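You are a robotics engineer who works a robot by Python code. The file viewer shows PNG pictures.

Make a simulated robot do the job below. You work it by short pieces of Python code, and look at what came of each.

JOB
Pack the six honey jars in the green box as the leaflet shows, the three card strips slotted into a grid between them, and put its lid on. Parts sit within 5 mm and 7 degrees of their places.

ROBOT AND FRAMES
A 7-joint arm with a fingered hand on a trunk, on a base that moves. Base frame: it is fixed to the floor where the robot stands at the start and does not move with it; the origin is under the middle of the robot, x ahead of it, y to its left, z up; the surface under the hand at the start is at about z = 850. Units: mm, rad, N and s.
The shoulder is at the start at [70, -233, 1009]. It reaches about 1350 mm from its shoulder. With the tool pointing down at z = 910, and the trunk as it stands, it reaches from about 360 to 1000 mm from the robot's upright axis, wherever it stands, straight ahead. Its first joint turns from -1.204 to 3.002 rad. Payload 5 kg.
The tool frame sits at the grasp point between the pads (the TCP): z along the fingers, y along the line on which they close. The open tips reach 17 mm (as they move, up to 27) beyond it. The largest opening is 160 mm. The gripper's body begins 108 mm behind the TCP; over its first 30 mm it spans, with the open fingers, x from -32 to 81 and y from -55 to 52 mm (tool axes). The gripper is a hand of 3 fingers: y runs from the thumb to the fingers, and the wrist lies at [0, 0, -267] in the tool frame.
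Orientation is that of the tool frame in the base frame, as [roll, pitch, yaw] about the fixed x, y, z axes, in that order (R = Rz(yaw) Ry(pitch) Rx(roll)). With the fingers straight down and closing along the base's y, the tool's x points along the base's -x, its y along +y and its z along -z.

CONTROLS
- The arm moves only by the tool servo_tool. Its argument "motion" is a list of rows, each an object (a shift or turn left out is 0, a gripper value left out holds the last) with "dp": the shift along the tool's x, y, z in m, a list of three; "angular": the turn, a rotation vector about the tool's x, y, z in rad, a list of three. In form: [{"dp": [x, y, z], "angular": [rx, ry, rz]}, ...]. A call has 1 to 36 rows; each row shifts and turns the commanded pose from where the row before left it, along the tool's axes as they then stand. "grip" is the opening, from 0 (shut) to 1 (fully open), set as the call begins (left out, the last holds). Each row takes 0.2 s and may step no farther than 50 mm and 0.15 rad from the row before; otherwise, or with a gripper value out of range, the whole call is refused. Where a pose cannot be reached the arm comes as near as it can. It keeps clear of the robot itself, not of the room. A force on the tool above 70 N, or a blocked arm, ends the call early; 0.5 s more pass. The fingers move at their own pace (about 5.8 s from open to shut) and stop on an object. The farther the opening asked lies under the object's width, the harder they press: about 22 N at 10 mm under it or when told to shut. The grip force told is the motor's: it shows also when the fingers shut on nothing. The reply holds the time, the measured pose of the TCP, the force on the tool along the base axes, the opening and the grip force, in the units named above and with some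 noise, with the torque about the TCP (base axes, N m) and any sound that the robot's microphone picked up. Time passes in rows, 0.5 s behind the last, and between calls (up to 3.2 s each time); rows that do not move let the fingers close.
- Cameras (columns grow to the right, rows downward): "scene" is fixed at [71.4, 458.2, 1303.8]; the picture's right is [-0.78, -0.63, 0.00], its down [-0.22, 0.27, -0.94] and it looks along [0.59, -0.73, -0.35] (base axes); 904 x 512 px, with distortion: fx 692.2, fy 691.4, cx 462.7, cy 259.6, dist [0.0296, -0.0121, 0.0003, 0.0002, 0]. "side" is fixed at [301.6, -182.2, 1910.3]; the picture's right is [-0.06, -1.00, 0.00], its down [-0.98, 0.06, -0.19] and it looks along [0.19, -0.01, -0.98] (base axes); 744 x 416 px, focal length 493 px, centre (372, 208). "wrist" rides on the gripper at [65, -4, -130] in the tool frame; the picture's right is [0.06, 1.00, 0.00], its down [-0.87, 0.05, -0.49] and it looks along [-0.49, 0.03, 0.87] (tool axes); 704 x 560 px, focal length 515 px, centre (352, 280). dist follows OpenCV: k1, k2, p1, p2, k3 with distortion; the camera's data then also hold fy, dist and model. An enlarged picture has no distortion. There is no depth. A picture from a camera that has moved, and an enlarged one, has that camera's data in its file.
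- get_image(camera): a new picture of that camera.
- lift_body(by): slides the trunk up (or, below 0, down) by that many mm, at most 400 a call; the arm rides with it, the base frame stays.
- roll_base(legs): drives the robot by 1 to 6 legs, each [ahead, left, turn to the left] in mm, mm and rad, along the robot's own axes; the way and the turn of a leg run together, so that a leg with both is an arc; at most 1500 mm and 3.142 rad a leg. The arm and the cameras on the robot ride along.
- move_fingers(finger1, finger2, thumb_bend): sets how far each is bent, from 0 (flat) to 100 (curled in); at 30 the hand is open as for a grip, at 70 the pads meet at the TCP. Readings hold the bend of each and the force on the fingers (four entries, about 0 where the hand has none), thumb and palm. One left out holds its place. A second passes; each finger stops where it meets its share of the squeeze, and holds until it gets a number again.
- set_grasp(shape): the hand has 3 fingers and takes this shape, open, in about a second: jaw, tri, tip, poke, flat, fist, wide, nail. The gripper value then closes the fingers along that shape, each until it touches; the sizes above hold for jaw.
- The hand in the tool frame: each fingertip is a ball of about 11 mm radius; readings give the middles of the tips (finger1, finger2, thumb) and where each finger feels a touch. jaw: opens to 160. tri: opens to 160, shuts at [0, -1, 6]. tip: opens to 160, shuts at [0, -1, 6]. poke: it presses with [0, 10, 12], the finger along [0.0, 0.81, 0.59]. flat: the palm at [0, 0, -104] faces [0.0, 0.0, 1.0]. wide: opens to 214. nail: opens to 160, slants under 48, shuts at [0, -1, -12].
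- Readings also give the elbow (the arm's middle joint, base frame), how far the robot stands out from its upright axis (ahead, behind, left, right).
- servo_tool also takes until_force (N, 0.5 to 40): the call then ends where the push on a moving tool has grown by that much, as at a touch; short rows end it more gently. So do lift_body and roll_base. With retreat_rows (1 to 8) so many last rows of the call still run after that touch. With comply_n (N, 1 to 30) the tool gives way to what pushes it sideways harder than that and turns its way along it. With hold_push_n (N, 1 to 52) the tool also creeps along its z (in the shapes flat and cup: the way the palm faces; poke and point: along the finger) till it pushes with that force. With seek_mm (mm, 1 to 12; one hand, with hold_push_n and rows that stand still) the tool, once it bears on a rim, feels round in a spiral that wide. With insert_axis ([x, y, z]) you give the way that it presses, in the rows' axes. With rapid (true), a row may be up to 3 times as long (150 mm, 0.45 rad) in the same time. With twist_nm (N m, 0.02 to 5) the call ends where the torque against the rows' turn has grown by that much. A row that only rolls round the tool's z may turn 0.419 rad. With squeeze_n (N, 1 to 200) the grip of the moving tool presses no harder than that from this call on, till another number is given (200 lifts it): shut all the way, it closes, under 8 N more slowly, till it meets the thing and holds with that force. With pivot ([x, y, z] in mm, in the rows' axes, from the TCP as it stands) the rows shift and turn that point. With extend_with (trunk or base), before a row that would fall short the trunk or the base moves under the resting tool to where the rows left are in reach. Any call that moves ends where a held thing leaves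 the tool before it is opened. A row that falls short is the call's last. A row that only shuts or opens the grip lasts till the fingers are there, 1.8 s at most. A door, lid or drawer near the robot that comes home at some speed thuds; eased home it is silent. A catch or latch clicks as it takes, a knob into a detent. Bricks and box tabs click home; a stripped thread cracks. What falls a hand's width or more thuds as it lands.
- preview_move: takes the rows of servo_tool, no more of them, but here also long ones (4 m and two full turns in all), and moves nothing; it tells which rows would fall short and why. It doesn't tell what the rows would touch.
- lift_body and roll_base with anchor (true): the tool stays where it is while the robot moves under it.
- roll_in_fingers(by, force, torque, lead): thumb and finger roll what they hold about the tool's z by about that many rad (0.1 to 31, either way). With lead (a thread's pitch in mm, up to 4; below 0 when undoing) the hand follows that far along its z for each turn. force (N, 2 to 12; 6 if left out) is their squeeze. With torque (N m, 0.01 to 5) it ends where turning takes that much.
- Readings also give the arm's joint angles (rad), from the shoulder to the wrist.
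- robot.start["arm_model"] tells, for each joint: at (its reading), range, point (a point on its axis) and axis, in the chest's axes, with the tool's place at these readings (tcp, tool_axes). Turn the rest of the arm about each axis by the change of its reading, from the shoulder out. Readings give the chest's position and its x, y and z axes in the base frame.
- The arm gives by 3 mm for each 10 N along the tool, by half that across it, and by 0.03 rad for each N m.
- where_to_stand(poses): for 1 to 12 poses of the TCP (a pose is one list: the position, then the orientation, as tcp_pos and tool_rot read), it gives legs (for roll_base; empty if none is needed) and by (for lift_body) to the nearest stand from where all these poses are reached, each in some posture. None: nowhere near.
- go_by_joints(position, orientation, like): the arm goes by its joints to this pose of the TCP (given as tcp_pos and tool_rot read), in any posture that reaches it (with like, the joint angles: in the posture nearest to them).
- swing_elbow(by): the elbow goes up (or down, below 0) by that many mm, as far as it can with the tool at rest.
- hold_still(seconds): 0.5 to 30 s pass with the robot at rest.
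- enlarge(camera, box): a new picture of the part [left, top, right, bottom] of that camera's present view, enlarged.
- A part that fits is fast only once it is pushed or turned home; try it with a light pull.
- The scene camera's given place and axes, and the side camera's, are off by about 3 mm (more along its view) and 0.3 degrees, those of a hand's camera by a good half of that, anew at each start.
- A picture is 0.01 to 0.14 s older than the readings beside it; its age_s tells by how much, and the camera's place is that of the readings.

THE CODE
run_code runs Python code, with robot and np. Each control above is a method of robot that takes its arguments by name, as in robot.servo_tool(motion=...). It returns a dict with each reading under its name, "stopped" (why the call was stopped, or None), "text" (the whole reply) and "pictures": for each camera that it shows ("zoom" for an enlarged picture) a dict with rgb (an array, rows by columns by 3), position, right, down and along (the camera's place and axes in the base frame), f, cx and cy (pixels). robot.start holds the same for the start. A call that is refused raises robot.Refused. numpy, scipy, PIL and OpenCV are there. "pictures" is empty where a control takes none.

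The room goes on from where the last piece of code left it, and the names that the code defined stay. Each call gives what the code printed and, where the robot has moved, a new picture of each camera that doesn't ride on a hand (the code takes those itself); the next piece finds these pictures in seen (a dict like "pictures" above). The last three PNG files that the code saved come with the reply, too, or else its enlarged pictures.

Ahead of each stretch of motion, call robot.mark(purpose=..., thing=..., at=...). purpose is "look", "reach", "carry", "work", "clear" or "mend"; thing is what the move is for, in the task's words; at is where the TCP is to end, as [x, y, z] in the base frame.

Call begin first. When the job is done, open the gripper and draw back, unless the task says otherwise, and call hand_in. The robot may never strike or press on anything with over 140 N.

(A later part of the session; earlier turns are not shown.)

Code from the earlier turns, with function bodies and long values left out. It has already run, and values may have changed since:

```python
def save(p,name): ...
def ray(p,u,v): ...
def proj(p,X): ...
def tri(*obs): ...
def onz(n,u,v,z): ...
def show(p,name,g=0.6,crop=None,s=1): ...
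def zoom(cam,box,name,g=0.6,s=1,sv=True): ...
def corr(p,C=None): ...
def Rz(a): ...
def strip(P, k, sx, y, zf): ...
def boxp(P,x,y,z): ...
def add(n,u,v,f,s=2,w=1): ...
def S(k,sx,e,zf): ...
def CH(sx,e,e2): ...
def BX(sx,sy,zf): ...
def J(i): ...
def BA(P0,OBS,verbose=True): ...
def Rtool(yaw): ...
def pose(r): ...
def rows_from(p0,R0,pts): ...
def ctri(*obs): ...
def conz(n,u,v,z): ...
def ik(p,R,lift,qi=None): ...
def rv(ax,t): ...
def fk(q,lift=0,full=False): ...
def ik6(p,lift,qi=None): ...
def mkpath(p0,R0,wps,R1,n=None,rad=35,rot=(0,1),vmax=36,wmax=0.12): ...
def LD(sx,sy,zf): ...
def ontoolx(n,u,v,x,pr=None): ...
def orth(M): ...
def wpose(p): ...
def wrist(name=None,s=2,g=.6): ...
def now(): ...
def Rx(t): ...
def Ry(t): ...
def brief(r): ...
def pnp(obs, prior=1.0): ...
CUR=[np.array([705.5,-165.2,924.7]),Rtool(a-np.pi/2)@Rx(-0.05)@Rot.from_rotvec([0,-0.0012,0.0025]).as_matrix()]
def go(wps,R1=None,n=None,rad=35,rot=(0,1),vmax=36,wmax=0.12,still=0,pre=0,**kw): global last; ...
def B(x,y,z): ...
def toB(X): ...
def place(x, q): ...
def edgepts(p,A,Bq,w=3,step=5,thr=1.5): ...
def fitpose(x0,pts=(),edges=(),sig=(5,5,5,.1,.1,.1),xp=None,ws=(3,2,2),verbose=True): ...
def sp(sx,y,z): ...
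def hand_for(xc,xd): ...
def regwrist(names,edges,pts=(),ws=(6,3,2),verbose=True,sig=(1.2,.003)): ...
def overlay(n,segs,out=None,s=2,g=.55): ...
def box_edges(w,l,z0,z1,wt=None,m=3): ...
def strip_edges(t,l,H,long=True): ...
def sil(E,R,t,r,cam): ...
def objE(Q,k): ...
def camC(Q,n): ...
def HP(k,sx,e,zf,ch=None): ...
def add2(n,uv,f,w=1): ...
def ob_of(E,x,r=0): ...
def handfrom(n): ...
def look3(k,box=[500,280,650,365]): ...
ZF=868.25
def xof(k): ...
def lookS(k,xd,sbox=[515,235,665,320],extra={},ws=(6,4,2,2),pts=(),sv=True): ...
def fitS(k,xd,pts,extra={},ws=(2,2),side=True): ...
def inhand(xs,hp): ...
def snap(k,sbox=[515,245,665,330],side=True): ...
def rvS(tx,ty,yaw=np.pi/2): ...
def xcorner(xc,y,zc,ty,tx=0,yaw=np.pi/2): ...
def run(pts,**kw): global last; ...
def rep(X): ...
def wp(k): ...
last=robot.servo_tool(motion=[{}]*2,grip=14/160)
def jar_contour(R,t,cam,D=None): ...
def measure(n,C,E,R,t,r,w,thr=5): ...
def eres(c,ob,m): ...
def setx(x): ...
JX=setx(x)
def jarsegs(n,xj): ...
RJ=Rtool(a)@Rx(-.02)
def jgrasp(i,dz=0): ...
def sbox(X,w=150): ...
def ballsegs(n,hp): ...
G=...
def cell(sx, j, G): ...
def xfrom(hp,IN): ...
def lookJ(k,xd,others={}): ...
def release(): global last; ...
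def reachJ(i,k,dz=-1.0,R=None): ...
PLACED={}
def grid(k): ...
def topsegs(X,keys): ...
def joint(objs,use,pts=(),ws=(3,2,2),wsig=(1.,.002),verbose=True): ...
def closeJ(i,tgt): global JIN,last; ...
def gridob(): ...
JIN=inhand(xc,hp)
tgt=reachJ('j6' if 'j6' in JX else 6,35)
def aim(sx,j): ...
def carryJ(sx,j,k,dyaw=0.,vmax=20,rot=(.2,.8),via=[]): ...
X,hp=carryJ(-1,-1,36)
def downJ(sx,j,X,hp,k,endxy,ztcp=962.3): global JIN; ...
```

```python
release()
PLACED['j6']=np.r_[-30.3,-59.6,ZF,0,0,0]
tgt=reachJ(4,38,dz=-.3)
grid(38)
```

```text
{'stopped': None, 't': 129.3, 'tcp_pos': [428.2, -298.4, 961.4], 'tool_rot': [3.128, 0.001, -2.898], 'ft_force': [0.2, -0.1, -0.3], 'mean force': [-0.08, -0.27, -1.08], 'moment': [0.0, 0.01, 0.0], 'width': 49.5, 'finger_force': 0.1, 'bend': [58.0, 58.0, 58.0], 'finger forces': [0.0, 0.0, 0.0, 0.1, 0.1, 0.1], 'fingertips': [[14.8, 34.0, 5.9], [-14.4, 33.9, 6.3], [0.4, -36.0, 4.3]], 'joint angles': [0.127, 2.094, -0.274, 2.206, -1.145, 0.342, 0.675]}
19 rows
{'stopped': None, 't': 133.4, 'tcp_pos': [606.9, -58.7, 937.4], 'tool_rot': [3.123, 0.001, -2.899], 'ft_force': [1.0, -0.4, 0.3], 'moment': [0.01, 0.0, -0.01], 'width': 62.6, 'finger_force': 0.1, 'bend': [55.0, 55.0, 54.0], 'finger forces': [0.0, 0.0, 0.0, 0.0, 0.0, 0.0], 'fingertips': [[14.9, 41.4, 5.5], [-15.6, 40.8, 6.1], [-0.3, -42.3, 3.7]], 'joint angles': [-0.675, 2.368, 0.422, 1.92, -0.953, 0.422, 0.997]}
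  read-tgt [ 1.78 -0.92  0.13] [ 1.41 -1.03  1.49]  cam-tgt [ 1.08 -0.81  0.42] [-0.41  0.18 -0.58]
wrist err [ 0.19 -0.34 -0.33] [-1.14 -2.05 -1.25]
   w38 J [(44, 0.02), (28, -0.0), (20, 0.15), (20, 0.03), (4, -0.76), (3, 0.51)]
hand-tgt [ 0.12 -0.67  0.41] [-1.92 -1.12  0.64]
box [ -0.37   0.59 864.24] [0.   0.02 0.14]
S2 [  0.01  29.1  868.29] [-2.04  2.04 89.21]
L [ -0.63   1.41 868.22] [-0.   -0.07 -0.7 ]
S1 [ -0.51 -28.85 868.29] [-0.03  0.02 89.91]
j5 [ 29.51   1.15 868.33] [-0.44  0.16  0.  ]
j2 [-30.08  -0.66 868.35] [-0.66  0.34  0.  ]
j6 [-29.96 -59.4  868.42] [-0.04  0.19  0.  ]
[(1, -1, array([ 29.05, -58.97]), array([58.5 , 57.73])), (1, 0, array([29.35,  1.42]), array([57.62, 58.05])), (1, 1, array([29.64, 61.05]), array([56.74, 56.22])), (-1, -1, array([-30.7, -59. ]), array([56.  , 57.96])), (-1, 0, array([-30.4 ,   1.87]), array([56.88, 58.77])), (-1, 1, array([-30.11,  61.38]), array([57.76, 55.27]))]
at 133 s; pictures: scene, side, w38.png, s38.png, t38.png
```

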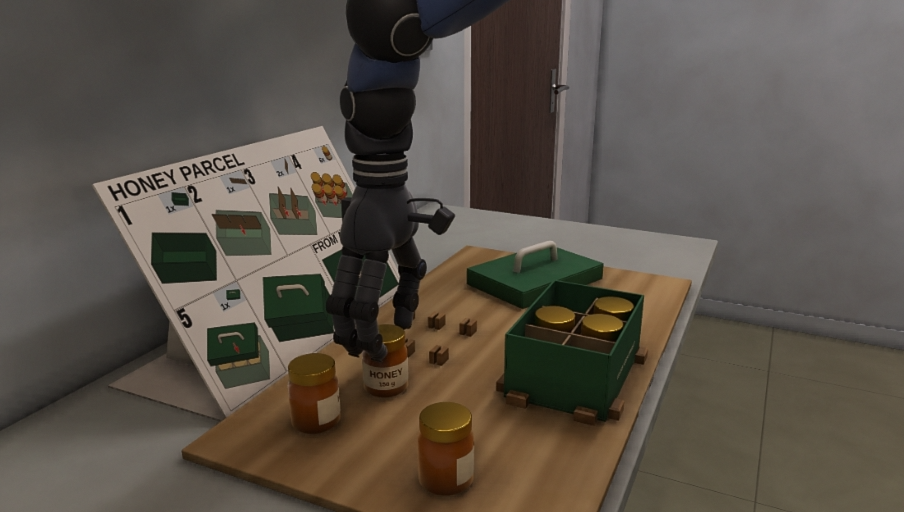

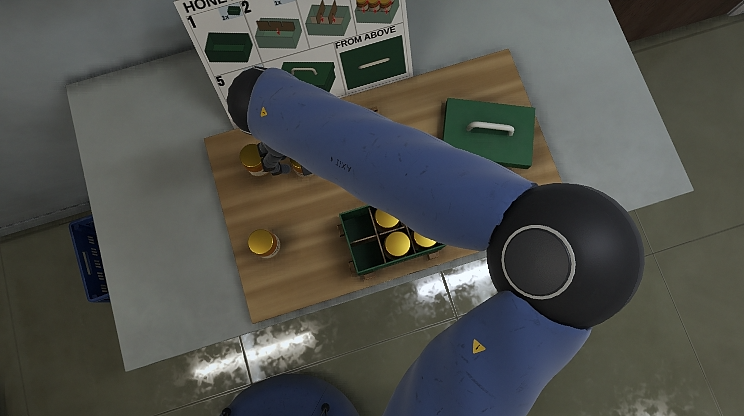

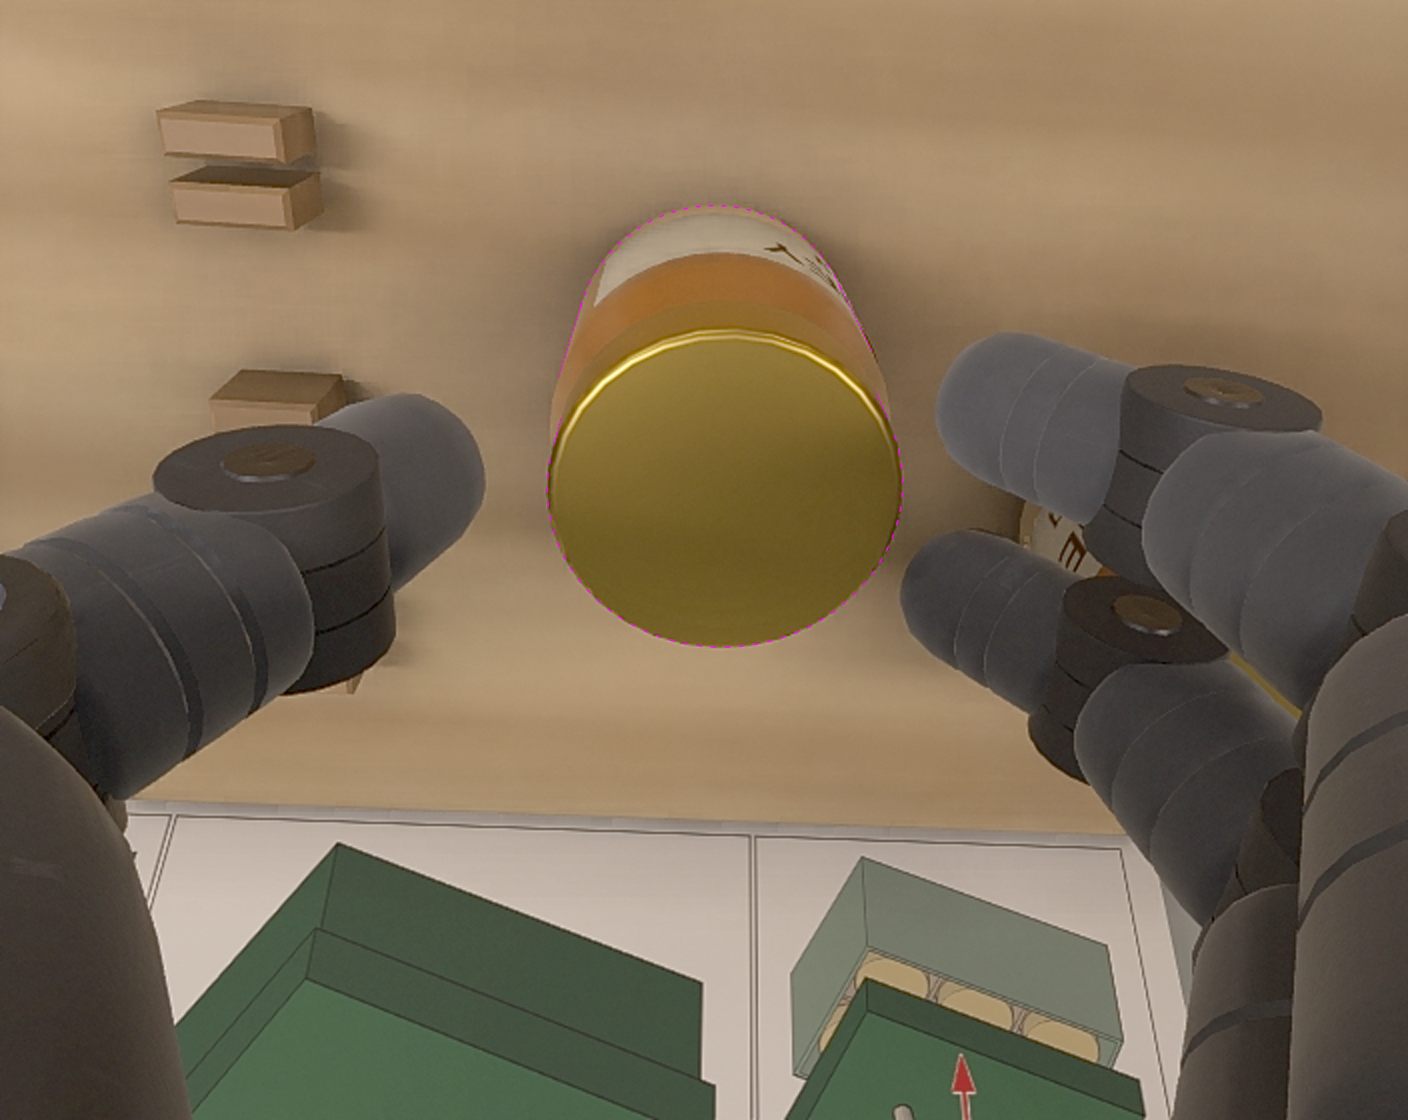

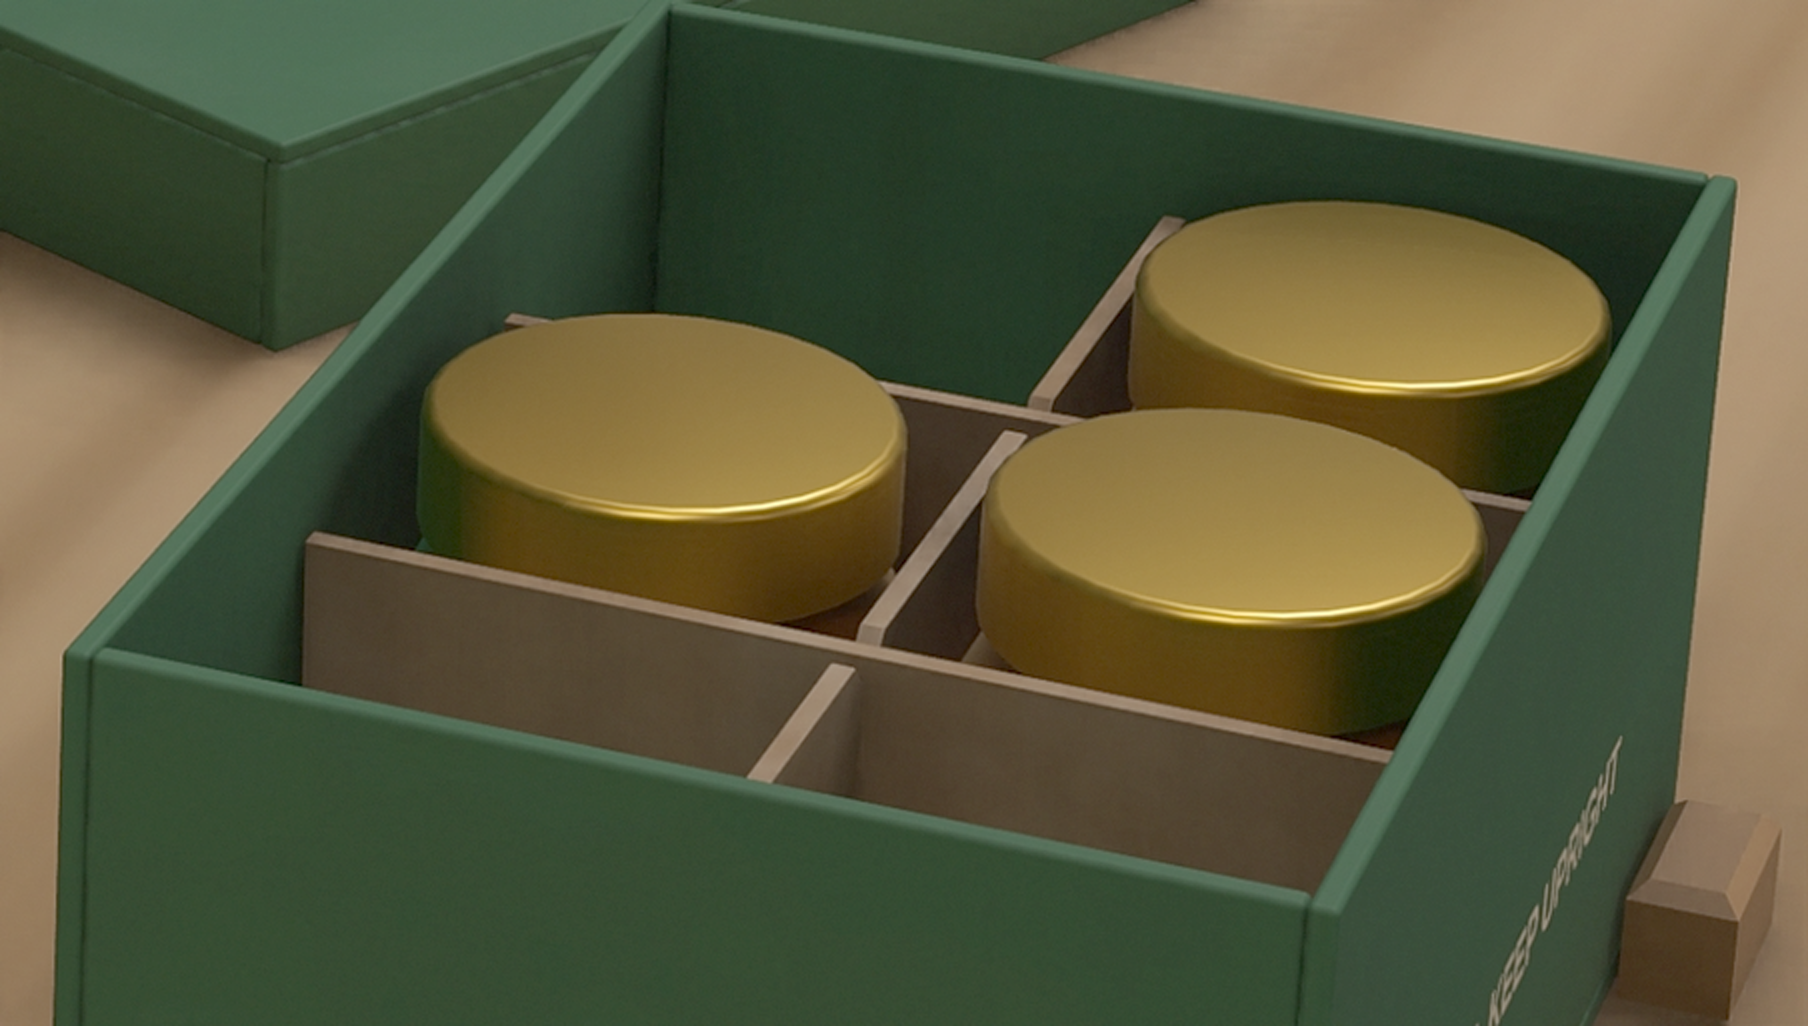

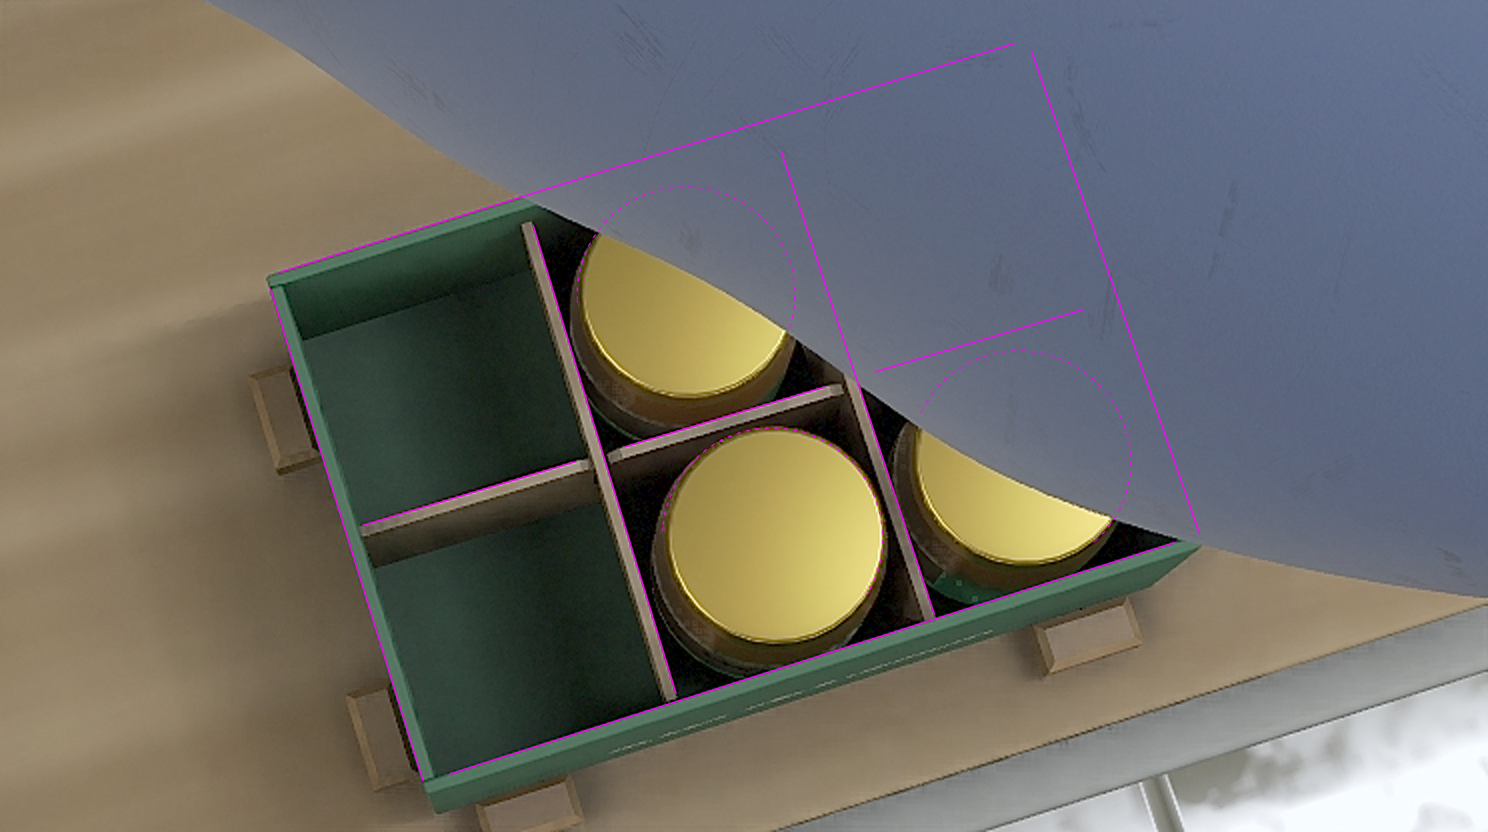

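```python
closeJ(4,tgt)
X,hp=carryJ(1,-1,39)
```

```text
{'stopped': None, 't': 135.8, 'tcp_pos': [608.0, -59.3, 935.9], 'tool_rot': [3.121, 0.003, -2.899], 'ft_force': [0.4, 1.0, 0.1], 'mean force': [0.09, 0.74, 0.19], 'moment': [0.04, -0.03, 0.0], 'width': 42.1, 'finger_force': 14.6, 'bend': [60.0, 60.0, 60.0], 'finger forces': [5.4, 6.1, 0.1, 0.0, 10.7, 0.0], 'fingertips': [[15.2, 31.0, 6.0], [-15.1, 31.4, 6.2], [0.4, -32.4, 2.8]], 'touch': [[11.7, 24.5, 6.1], [-10.5, 23.0, 6.5], [1.8, -21.9, 5.0]], 'joint angles': [-0.677, 2.367, 0.422, 1.92, -0.951, 0.421, 0.997]}
cap top in hand [-0.18  2.87  0.16]
24 rows
{'stopped': None, 't': 140.9, 'tcp_pos': [484.1, -281.2, 1010.6], 'tool_rot': [3.123, 0.001, -2.899], 'ft_force': [-0.1, 0.1, -2.1], 'moment': [0.0, -0.03, -0.02], 'width': 41.6, 'finger_force': 14.4, 'bend': [60.0, 60.0, 60.0], 'finger forces': [5.2, 5.6, 0.0, 0.1, 11.0, 0.0], 'fingertips': [[15.2, 31.0, 6.0], [-15.2, 29.8, 6.2], [0.4, -32.4, 2.8]], 'touch': [[12.1, 23.3, 6.2], [-10.4, 22.6, 6.9], [1.3, -22.9, 4.7]], 'joint angles': [-0.016, 2.119, -0.072, 2.082, -1.196, 0.438, 0.654]}
  read-tgt [-0.02  1.35 -0.12] [-0.51  0.08  2.16]  cam-tgt [ 0.05  0.11 -0.69] [-0.11  0.58  1.55]
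aim [ 29.05 -58.97]
wrist err [ 0.91 -0.56  0.57] [-0.71  0.23 -0.39]
J [ 26.49 -57.06 936.68] deg [ 0.29  0.42 -0.08] sd [0.06 0.08 0.06] [0.11 0.08 1.15]
   w39 box [(37, 0.14), (11, 0.24)]
   w39 L [(7, 0.09), (6, 0.05), (21, -0.01), (24, -0.08), (19, -0.18)]
   w39 S1 [(11, 0.06), (21, 0.07)]
   w39 S2 [(14, -0.1), (24, -0.03)]
   w39 j5 [(1, 0.07), (17, 0.08), (12, 0.33), (2, -0.78), (3, 0.91)]
   w39 j2 [(11, 0.59), (5, 0.35), (20, -0.92)]
   w39 j6 [(28, 0.71)]
   w39 J [(32, -0.08), (26, 0.2), (20, 0.29), (20, -0.14), (1, -1.26), (4, 0.54)]
   s39 J [(19, -0.12), (31, -0.22), (20, 0.64), (20, -0.53), (6, -0.04)]
hand-CUR [-0.13  1.   -1.05] jar err [-1.56  0.91 -0.62] in hand [ 1.22  0.89 73.02]
at 141 s; pictures: scene, side, w39.png, s39.png
```

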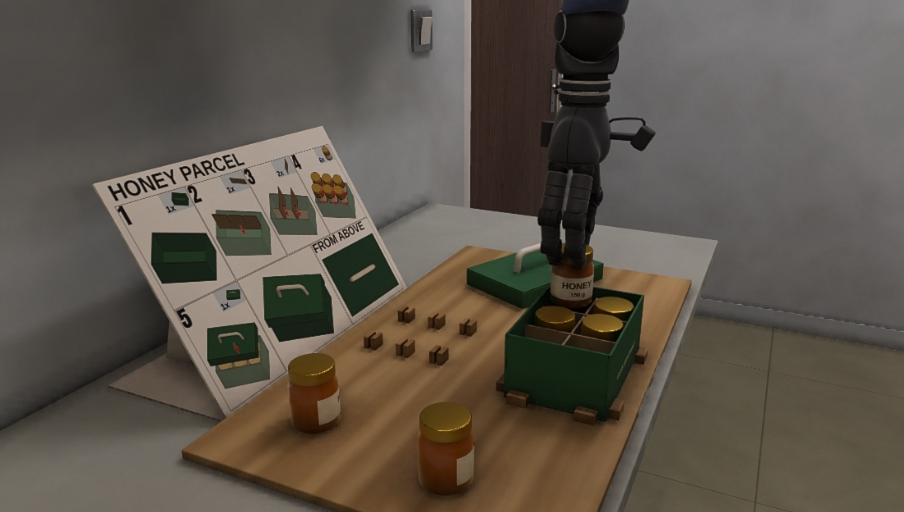

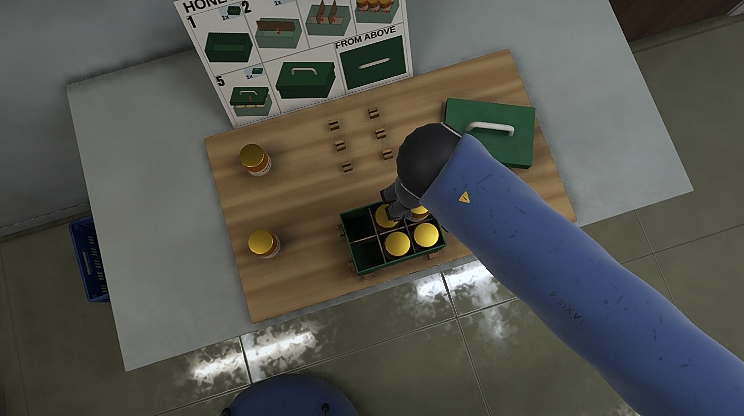

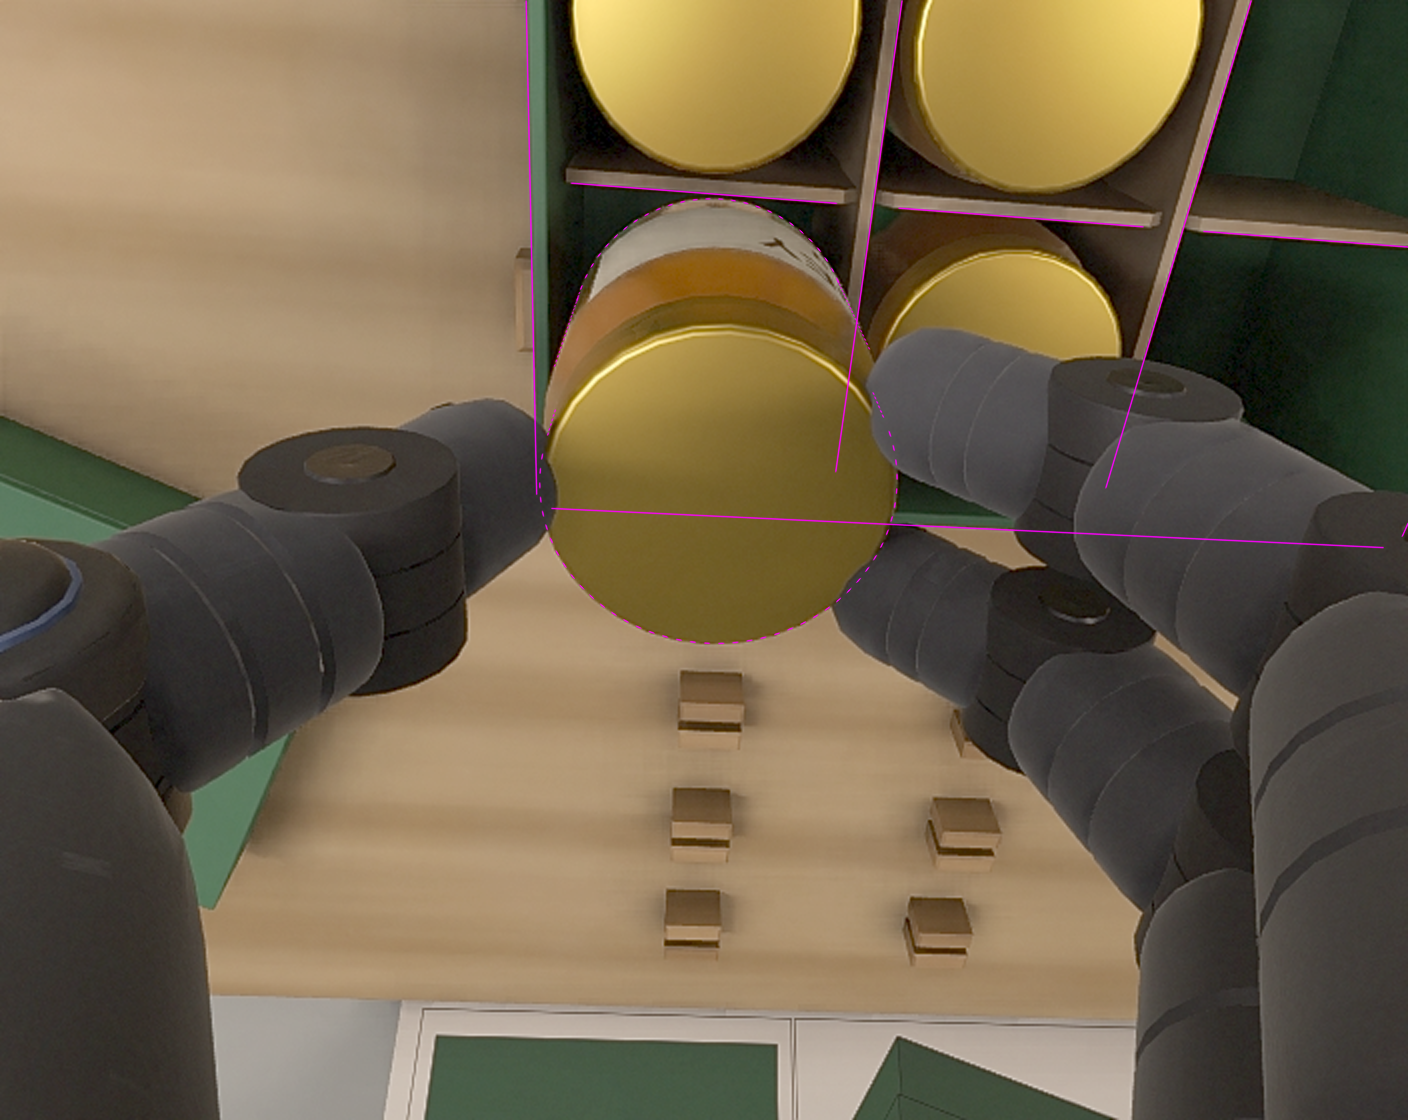

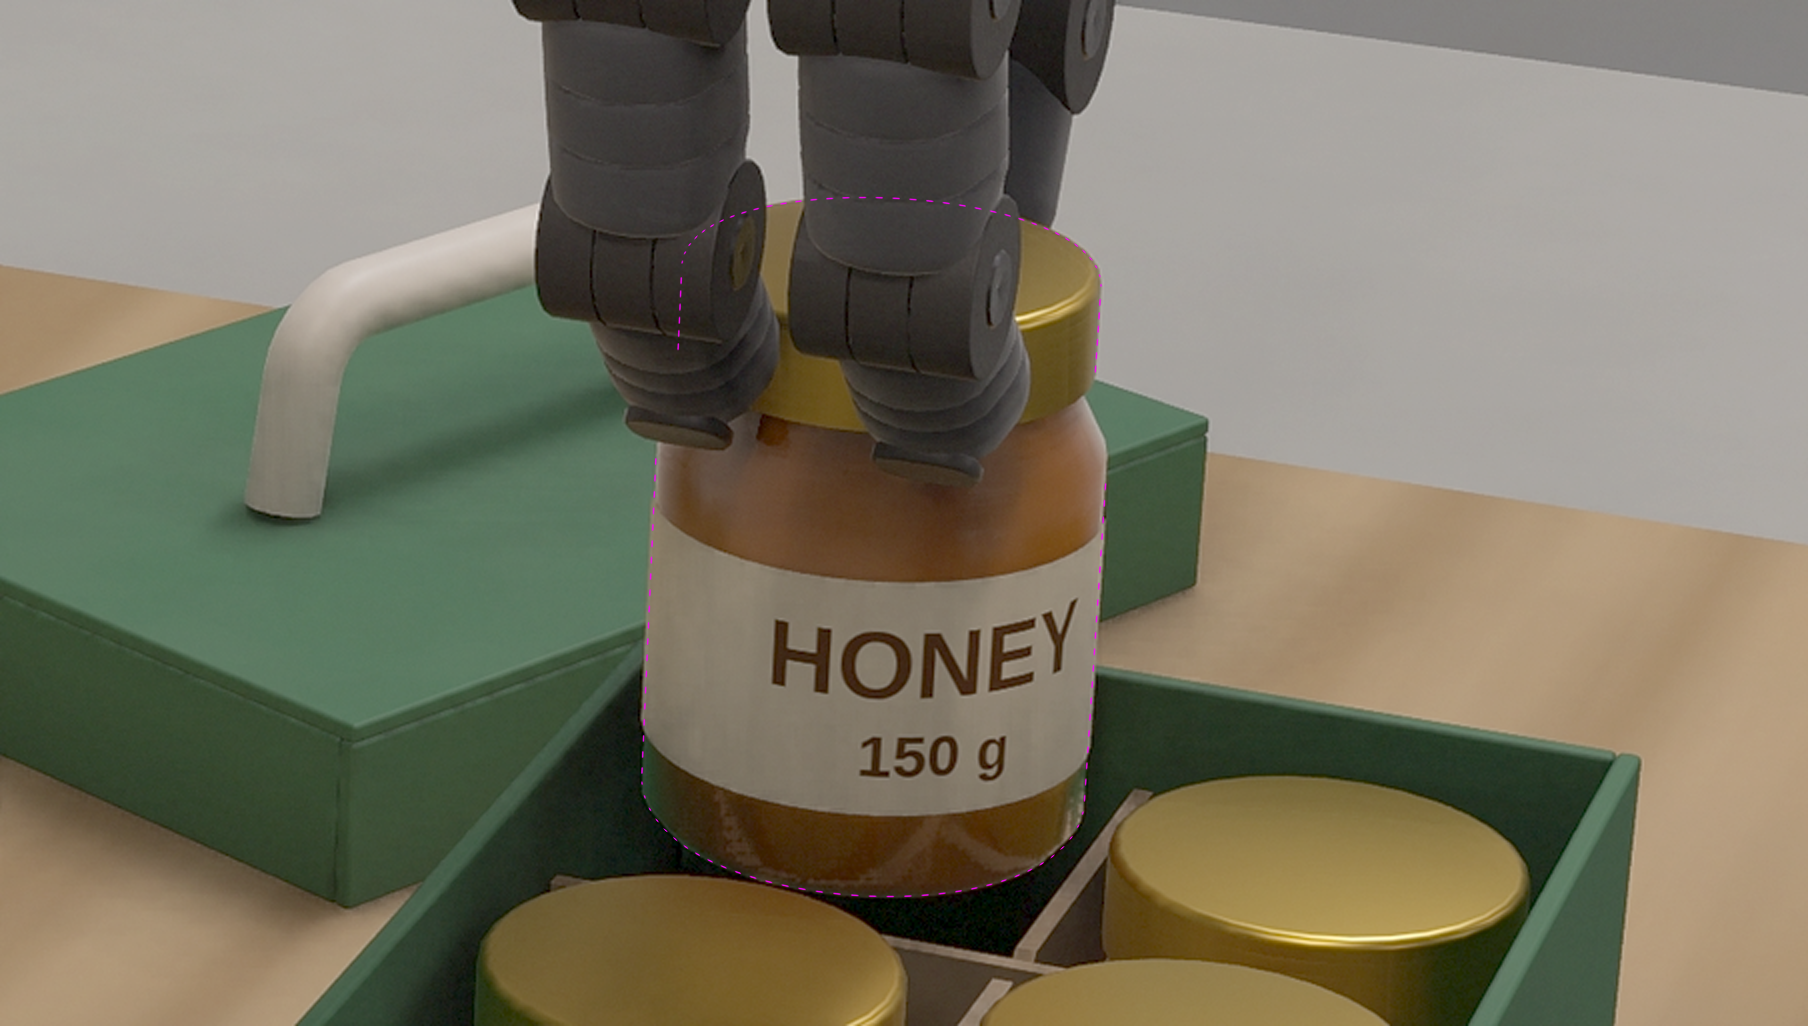

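```python
def downJ(sx,j,X,hp,k,endxy,ztcp=962.3,xy=None):
    global JIN
    CUR[:]=hp;JIN=inhand(X['J'],hp);xc=X['J'].copy();xy=aim(sx,j) if xy is None else np.array(xy);zend=ztcp-JIN[0][2]
    z1=min(936.3,xc[2]-.7)
    st=[np.r_[(xy*.6+xc[:2]*.4),xc[2]*.65+z1*.35],np.r_[xy,z1],np.r_[xy,934.8],np.r_[xy,933],np.r_[xy,930.3]]
    for f,z in zip([.15,.4,.7,1,1,1,1,1],np.linspace(930.3,zend+2.5,9)[1:]): st.append(np.r_[xy+(np.array(endxy)-xy)*f,z])
    st.append(np.r_[endxy,zend])
    run([hand_for(xc,np.r_[q,0,0,0]) for q in st],until_force=2.2)
    snap(k,sbox(B(xy[0],xy[1],950),170),side=False)
downJ(1,-1,X,hp,40,[29.2,-59.6])
```

```text
14 rows
{'stopped': None, 't': 144.0, 'tcp_pos': [486.9, -283.8, 962.6], 'tool_rot': [3.126, 0.014, -2.9], 'ft_force': [0.7, -1.2, -2.2], 'moment': [0.02, 0.04, 0.0], 'width': 41.5, 'finger_force': 14.1, 'bend': [60.0, 60.0, 60.0], 'finger forces': [5.3, 5.6, 0.1, 0.0, 11.0, 0.0], 'fingertips': [[15.2, 31.0, 6.0], [-15.2, 29.8, 6.2], [0.4, -32.4, 2.8]], 'touch': [[13.0, 22.7, 5.4], [-10.6, 23.9, 7.0], [1.6, -23.1, 6.0]], 'joint angles': [-0.054, 2.07, -0.094, 2.096, -1.161, 0.351, 0.665]}
at 144 s; pictures: scene, side, w40.png, s40.png
```

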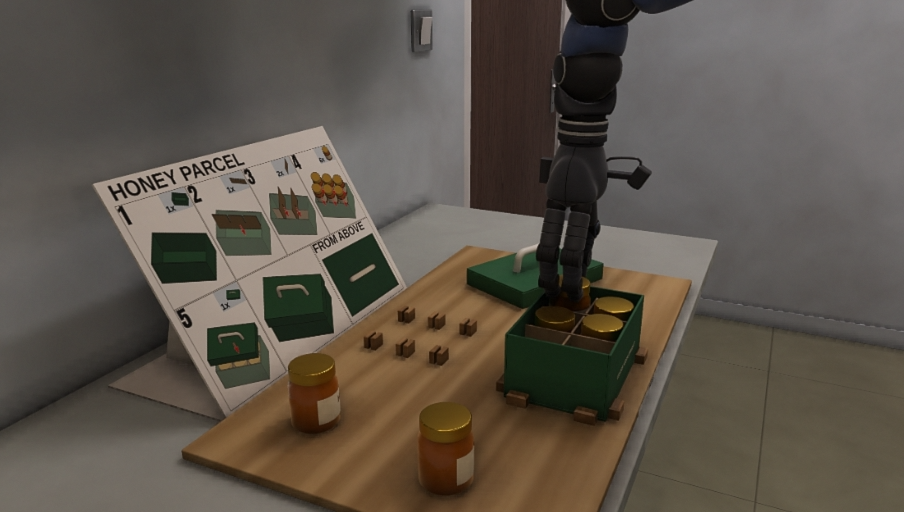

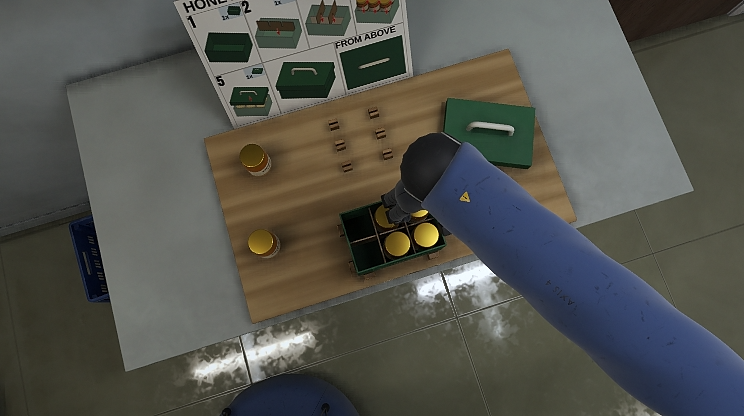

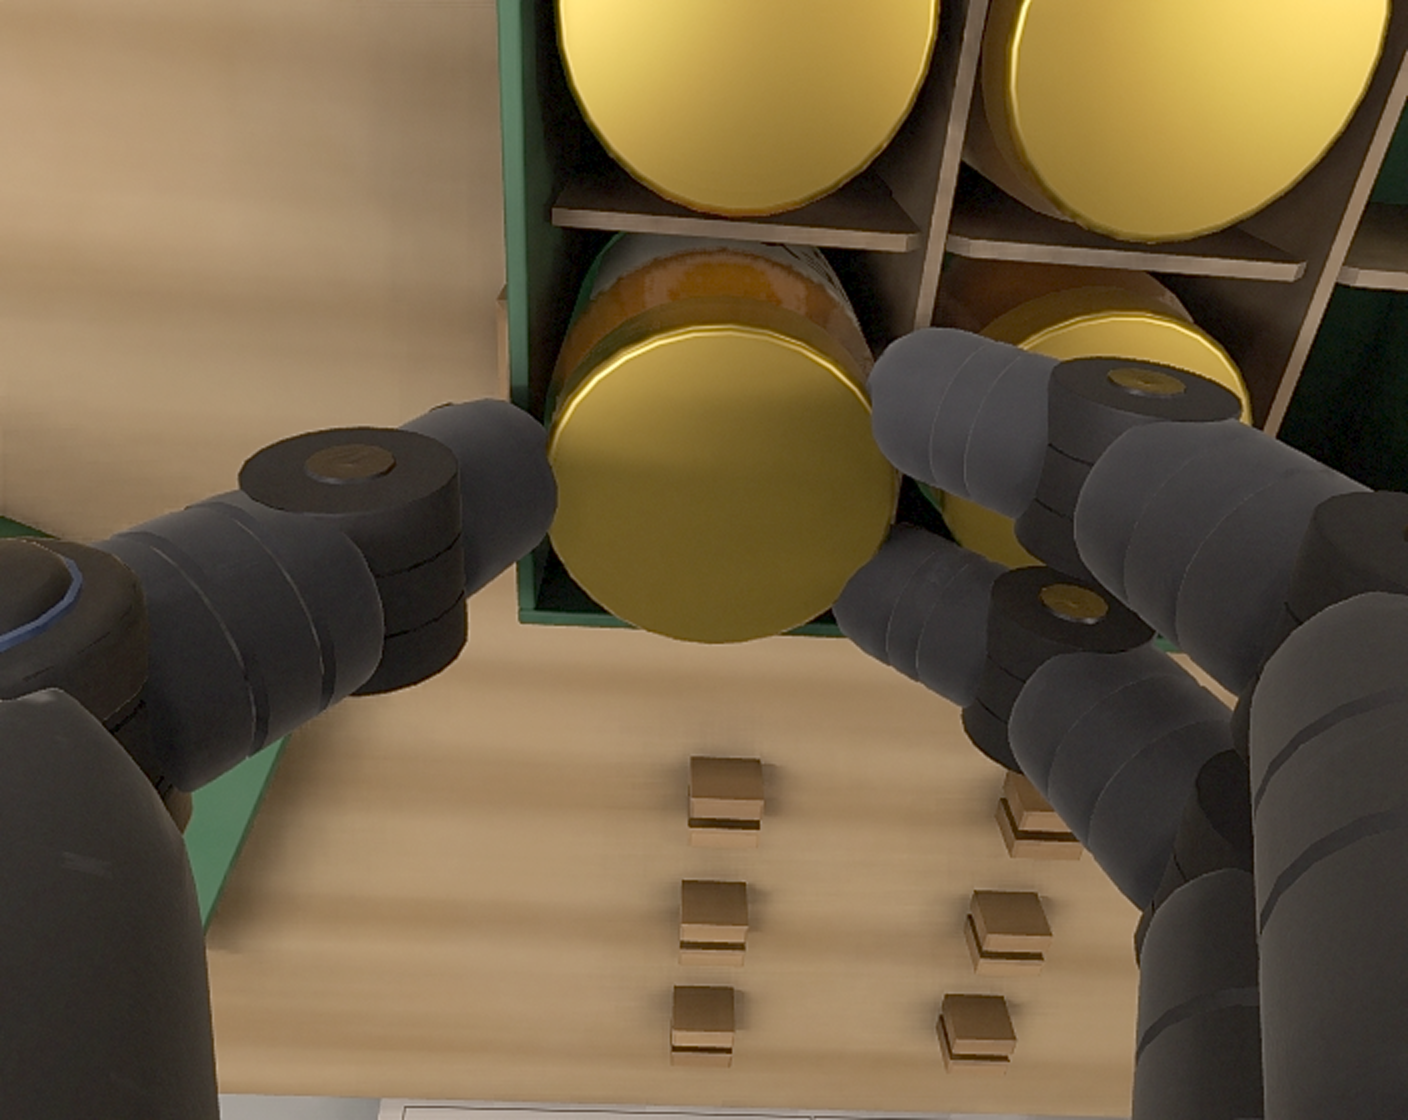

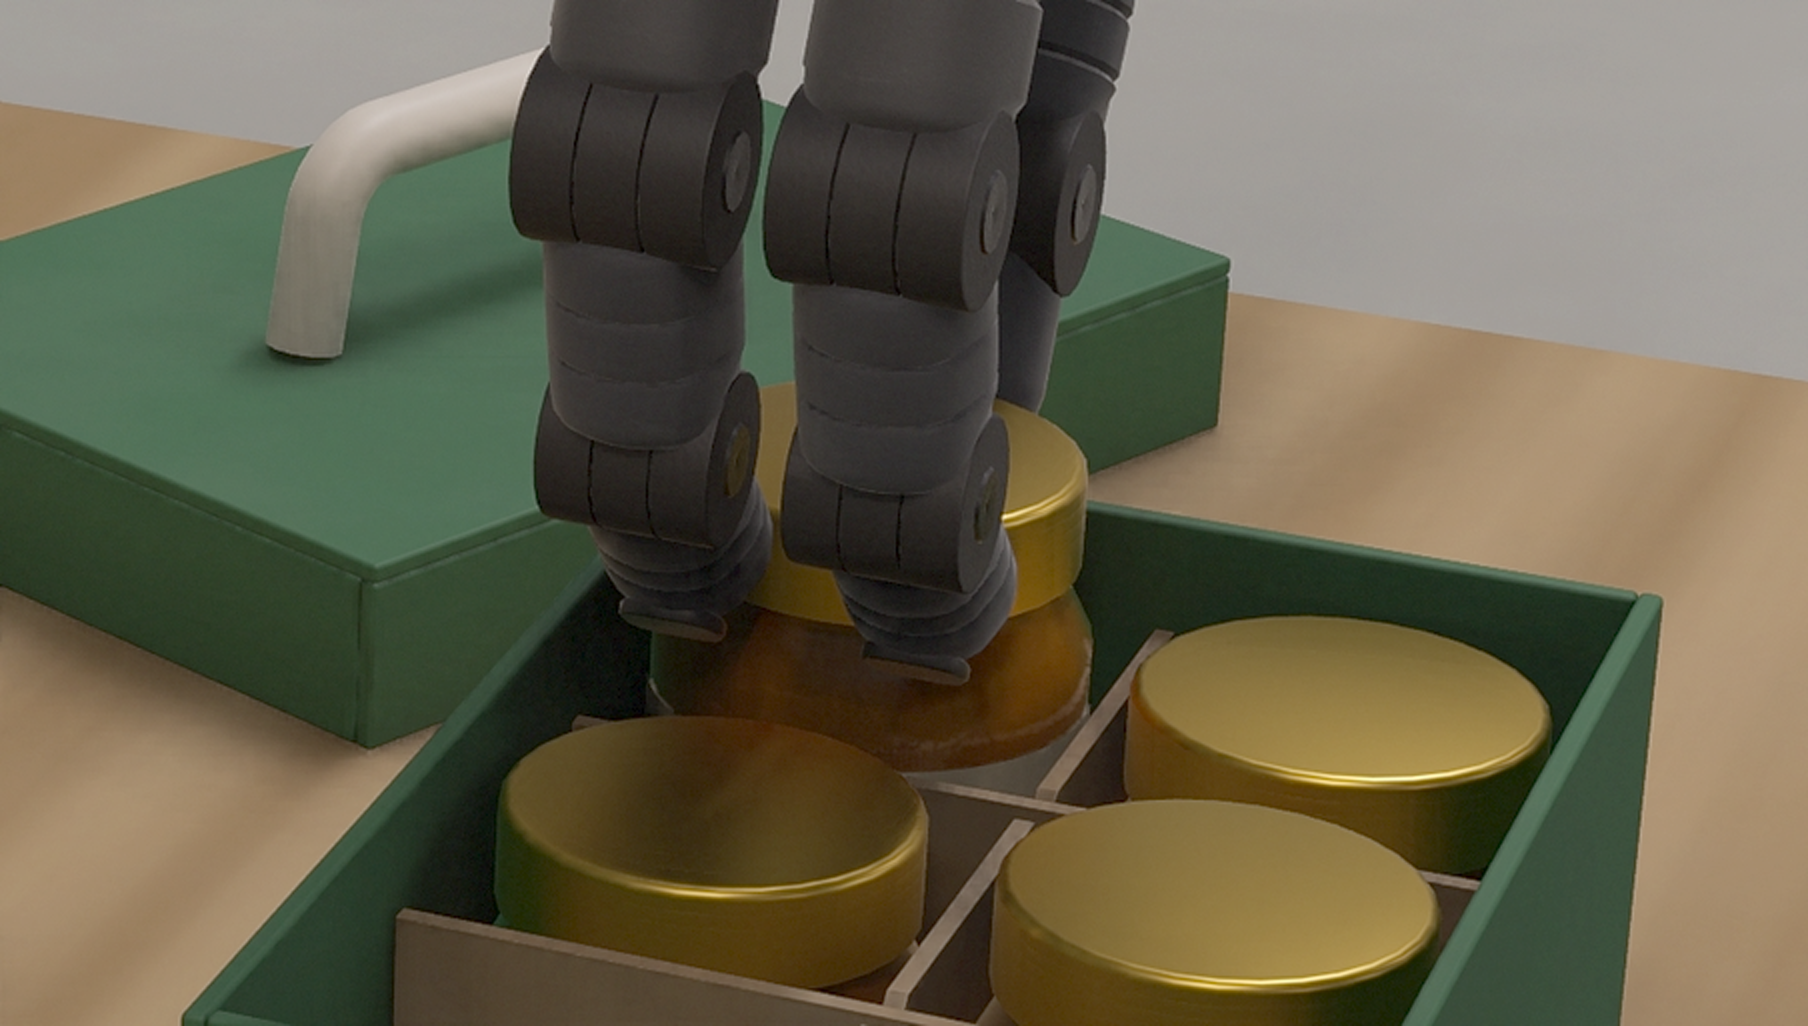

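```python
print(last["joints allow a turn about the tool's z of"],[j['range'] for j in robot.start['arm_model']['joints']] if 'joints' in robot.start['arm_model'] else robot.start['arm_model'].keys())
def RY(d): return Rz(np.radians(d))@RJ
seq=[(np.r_[CUR[0][:2],998],RJ),(B(56,256,995),RY(-45)),(B(56,256,937),RY(-45)),(B(56,256,1043),RY(-45)),(B(-30,61,1043),RY(-90)),(B(-30,61,962),RY(-90)),(B(-30,61,998),RY(-90)),(B(233,227,995),RY(0)),(B(233,227,937),RY(0)),(B(233,227,1043),RY(0)),(B(30,61,1043),RY(90)),(B(30,61,962),RY(90)),(B(30,61,1000),RY(90)),(np.r_[650.,-456,990],RY(65.5)),(np.r_[650.,-456,930],RY(65.5)),(np.r_[650.,-456,1040],RY(65.5)),(B(0,0,1040),RY(90)),(B(0,0,985),RY(90))]
print(robot.preview_move(motion=rows_from(CUR[0],CUR[1],seq))['text'])
```

```text
[2.269, -3.84] dict_keys(['at', 'range', 'point', 'axis', 'slides', 'tcp', 'tool_axes'])
every row is in reach
fingertips at the last pose, as now bent (base frame): [[417.0, -254.0, 980.0], [411.0, -224.0, 980.0], [474.0, -224.0, 981.0]]
at 144 s; pictures: scene, side
```

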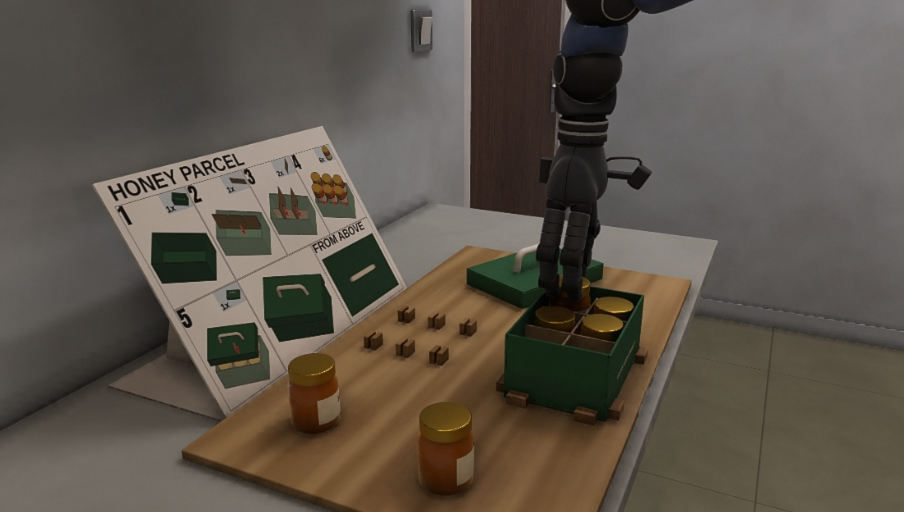

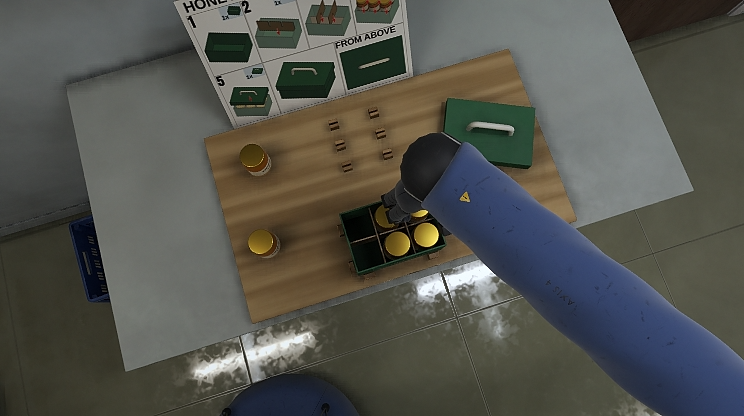

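```python
release()
PLACED['j4']=np.r_[29.2,-59.6,ZF,0,0,0]
tgt=reachJ(1,41,dz=-.6,R=RY(-45))
grid(41)
```

```text
{'stopped': None, 't': 145.2, 'tcp_pos': [487.6, -283.5, 963.3], 'tool_rot': [3.126, 0.014, -2.9], 'ft_force': [-0.2, 0.6, 0.1], 'mean force': [0.11, 0.08, -0.99], 'moment': [0.0, -0.01, -0.02], 'width': 49.1, 'finger_force': 0.1, 'bend': [58.0, 58.0, 58.0], 'finger forces': [0.1, 0.0, 0.1, 0.1, 0.1, 0.1], 'fingertips': [[15.0, 34.6, 6.8], [-15.6, 35.3, 7.2], [0.1, -36.4, 5.6]], 'joint angles': [-0.058, 2.07, -0.093, 2.094, -1.161, 0.351, 0.665]}
19 rows
{'stopped': None, 't': 149.3, 'tcp_pos': [435.5, 29.1, 937.5], 'tool_rot': [3.122, -0.001, 2.597], 'ft_force': [-0.1, 0.7, 0.3], 'moment': [0.03, 0.02, 0.0], 'width': 62.4, 'finger_force': 0.0, 'bend': [55.0, 55.0, 54.0], 'finger forces': [0.0, 0.0, 0.0, 0.0, 0.1, 0.1], 'fingertips': [[14.8, 41.6, 6.1], [-15.6, 41.2, 5.1], [-0.3, -42.8, 3.6]], 'joint angles': [-0.644, 2.375, 0.576, 2.309, -0.96, 0.283, 2.173]}
  read-tgt [ 1.61 -0.86  0.53] [0.41 0.93 3.32]  cam-tgt [3.09 0.34 1.2 ] [1.01 1.88 3.74]
wrist err [-0.87 -0.47 -1.38] [-2.21  0.81  0.65]
   w41 J [(44, 0.21), (25, -0.12), (20, 0.03), (11, -0.14), (6, -0.58)]
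hand-tgt [ 0.43 -0.25  1.7 ] [-0.02 -0.23 -3.91]
box [ -0.37   0.63 864.25] [0.01 0.02 0.13]
S2 [  0.06  29.36 868.29] [-2.13  1.88 89.51]
L [ -0.72   1.41 868.25] [-0.   -0.01 -0.7 ]
S1 [ -0.51 -28.88 868.29] [-0.03  0.02 89.92]
j5 [ 29.41   1.72 868.59] [-0.41  0.11  0.  ]
j2 [-29.79  -1.61 867.89] [-0.56  0.3  -0.  ]
j6 [-29.87 -59.83 868.23] [-0.02  0.19 -0.  ]
j4 [ 30.45 -58.22 868.46] [-0.05  0.06  0.  ]
[(1, -1, array([ 29.04, -58.97]), array([58.5 , 57.67])), (1, 0, array([29.34,  1.58]), array([57.64, 58.44])), (1, 1, array([29.64, 61.25]), array([56.77, 55.89])), (-1, -1, array([-30.71, -59.  ]), array([56.  , 57.89])), (-1, 0, array([-30.41,   1.87]), array([56.86, 58.84])), (-1, 1, array([-30.11,  61.42]), array([57.73, 55.26]))]
at 149 s; pictures: scene, side, w41.png, s41.png, t41.png
```

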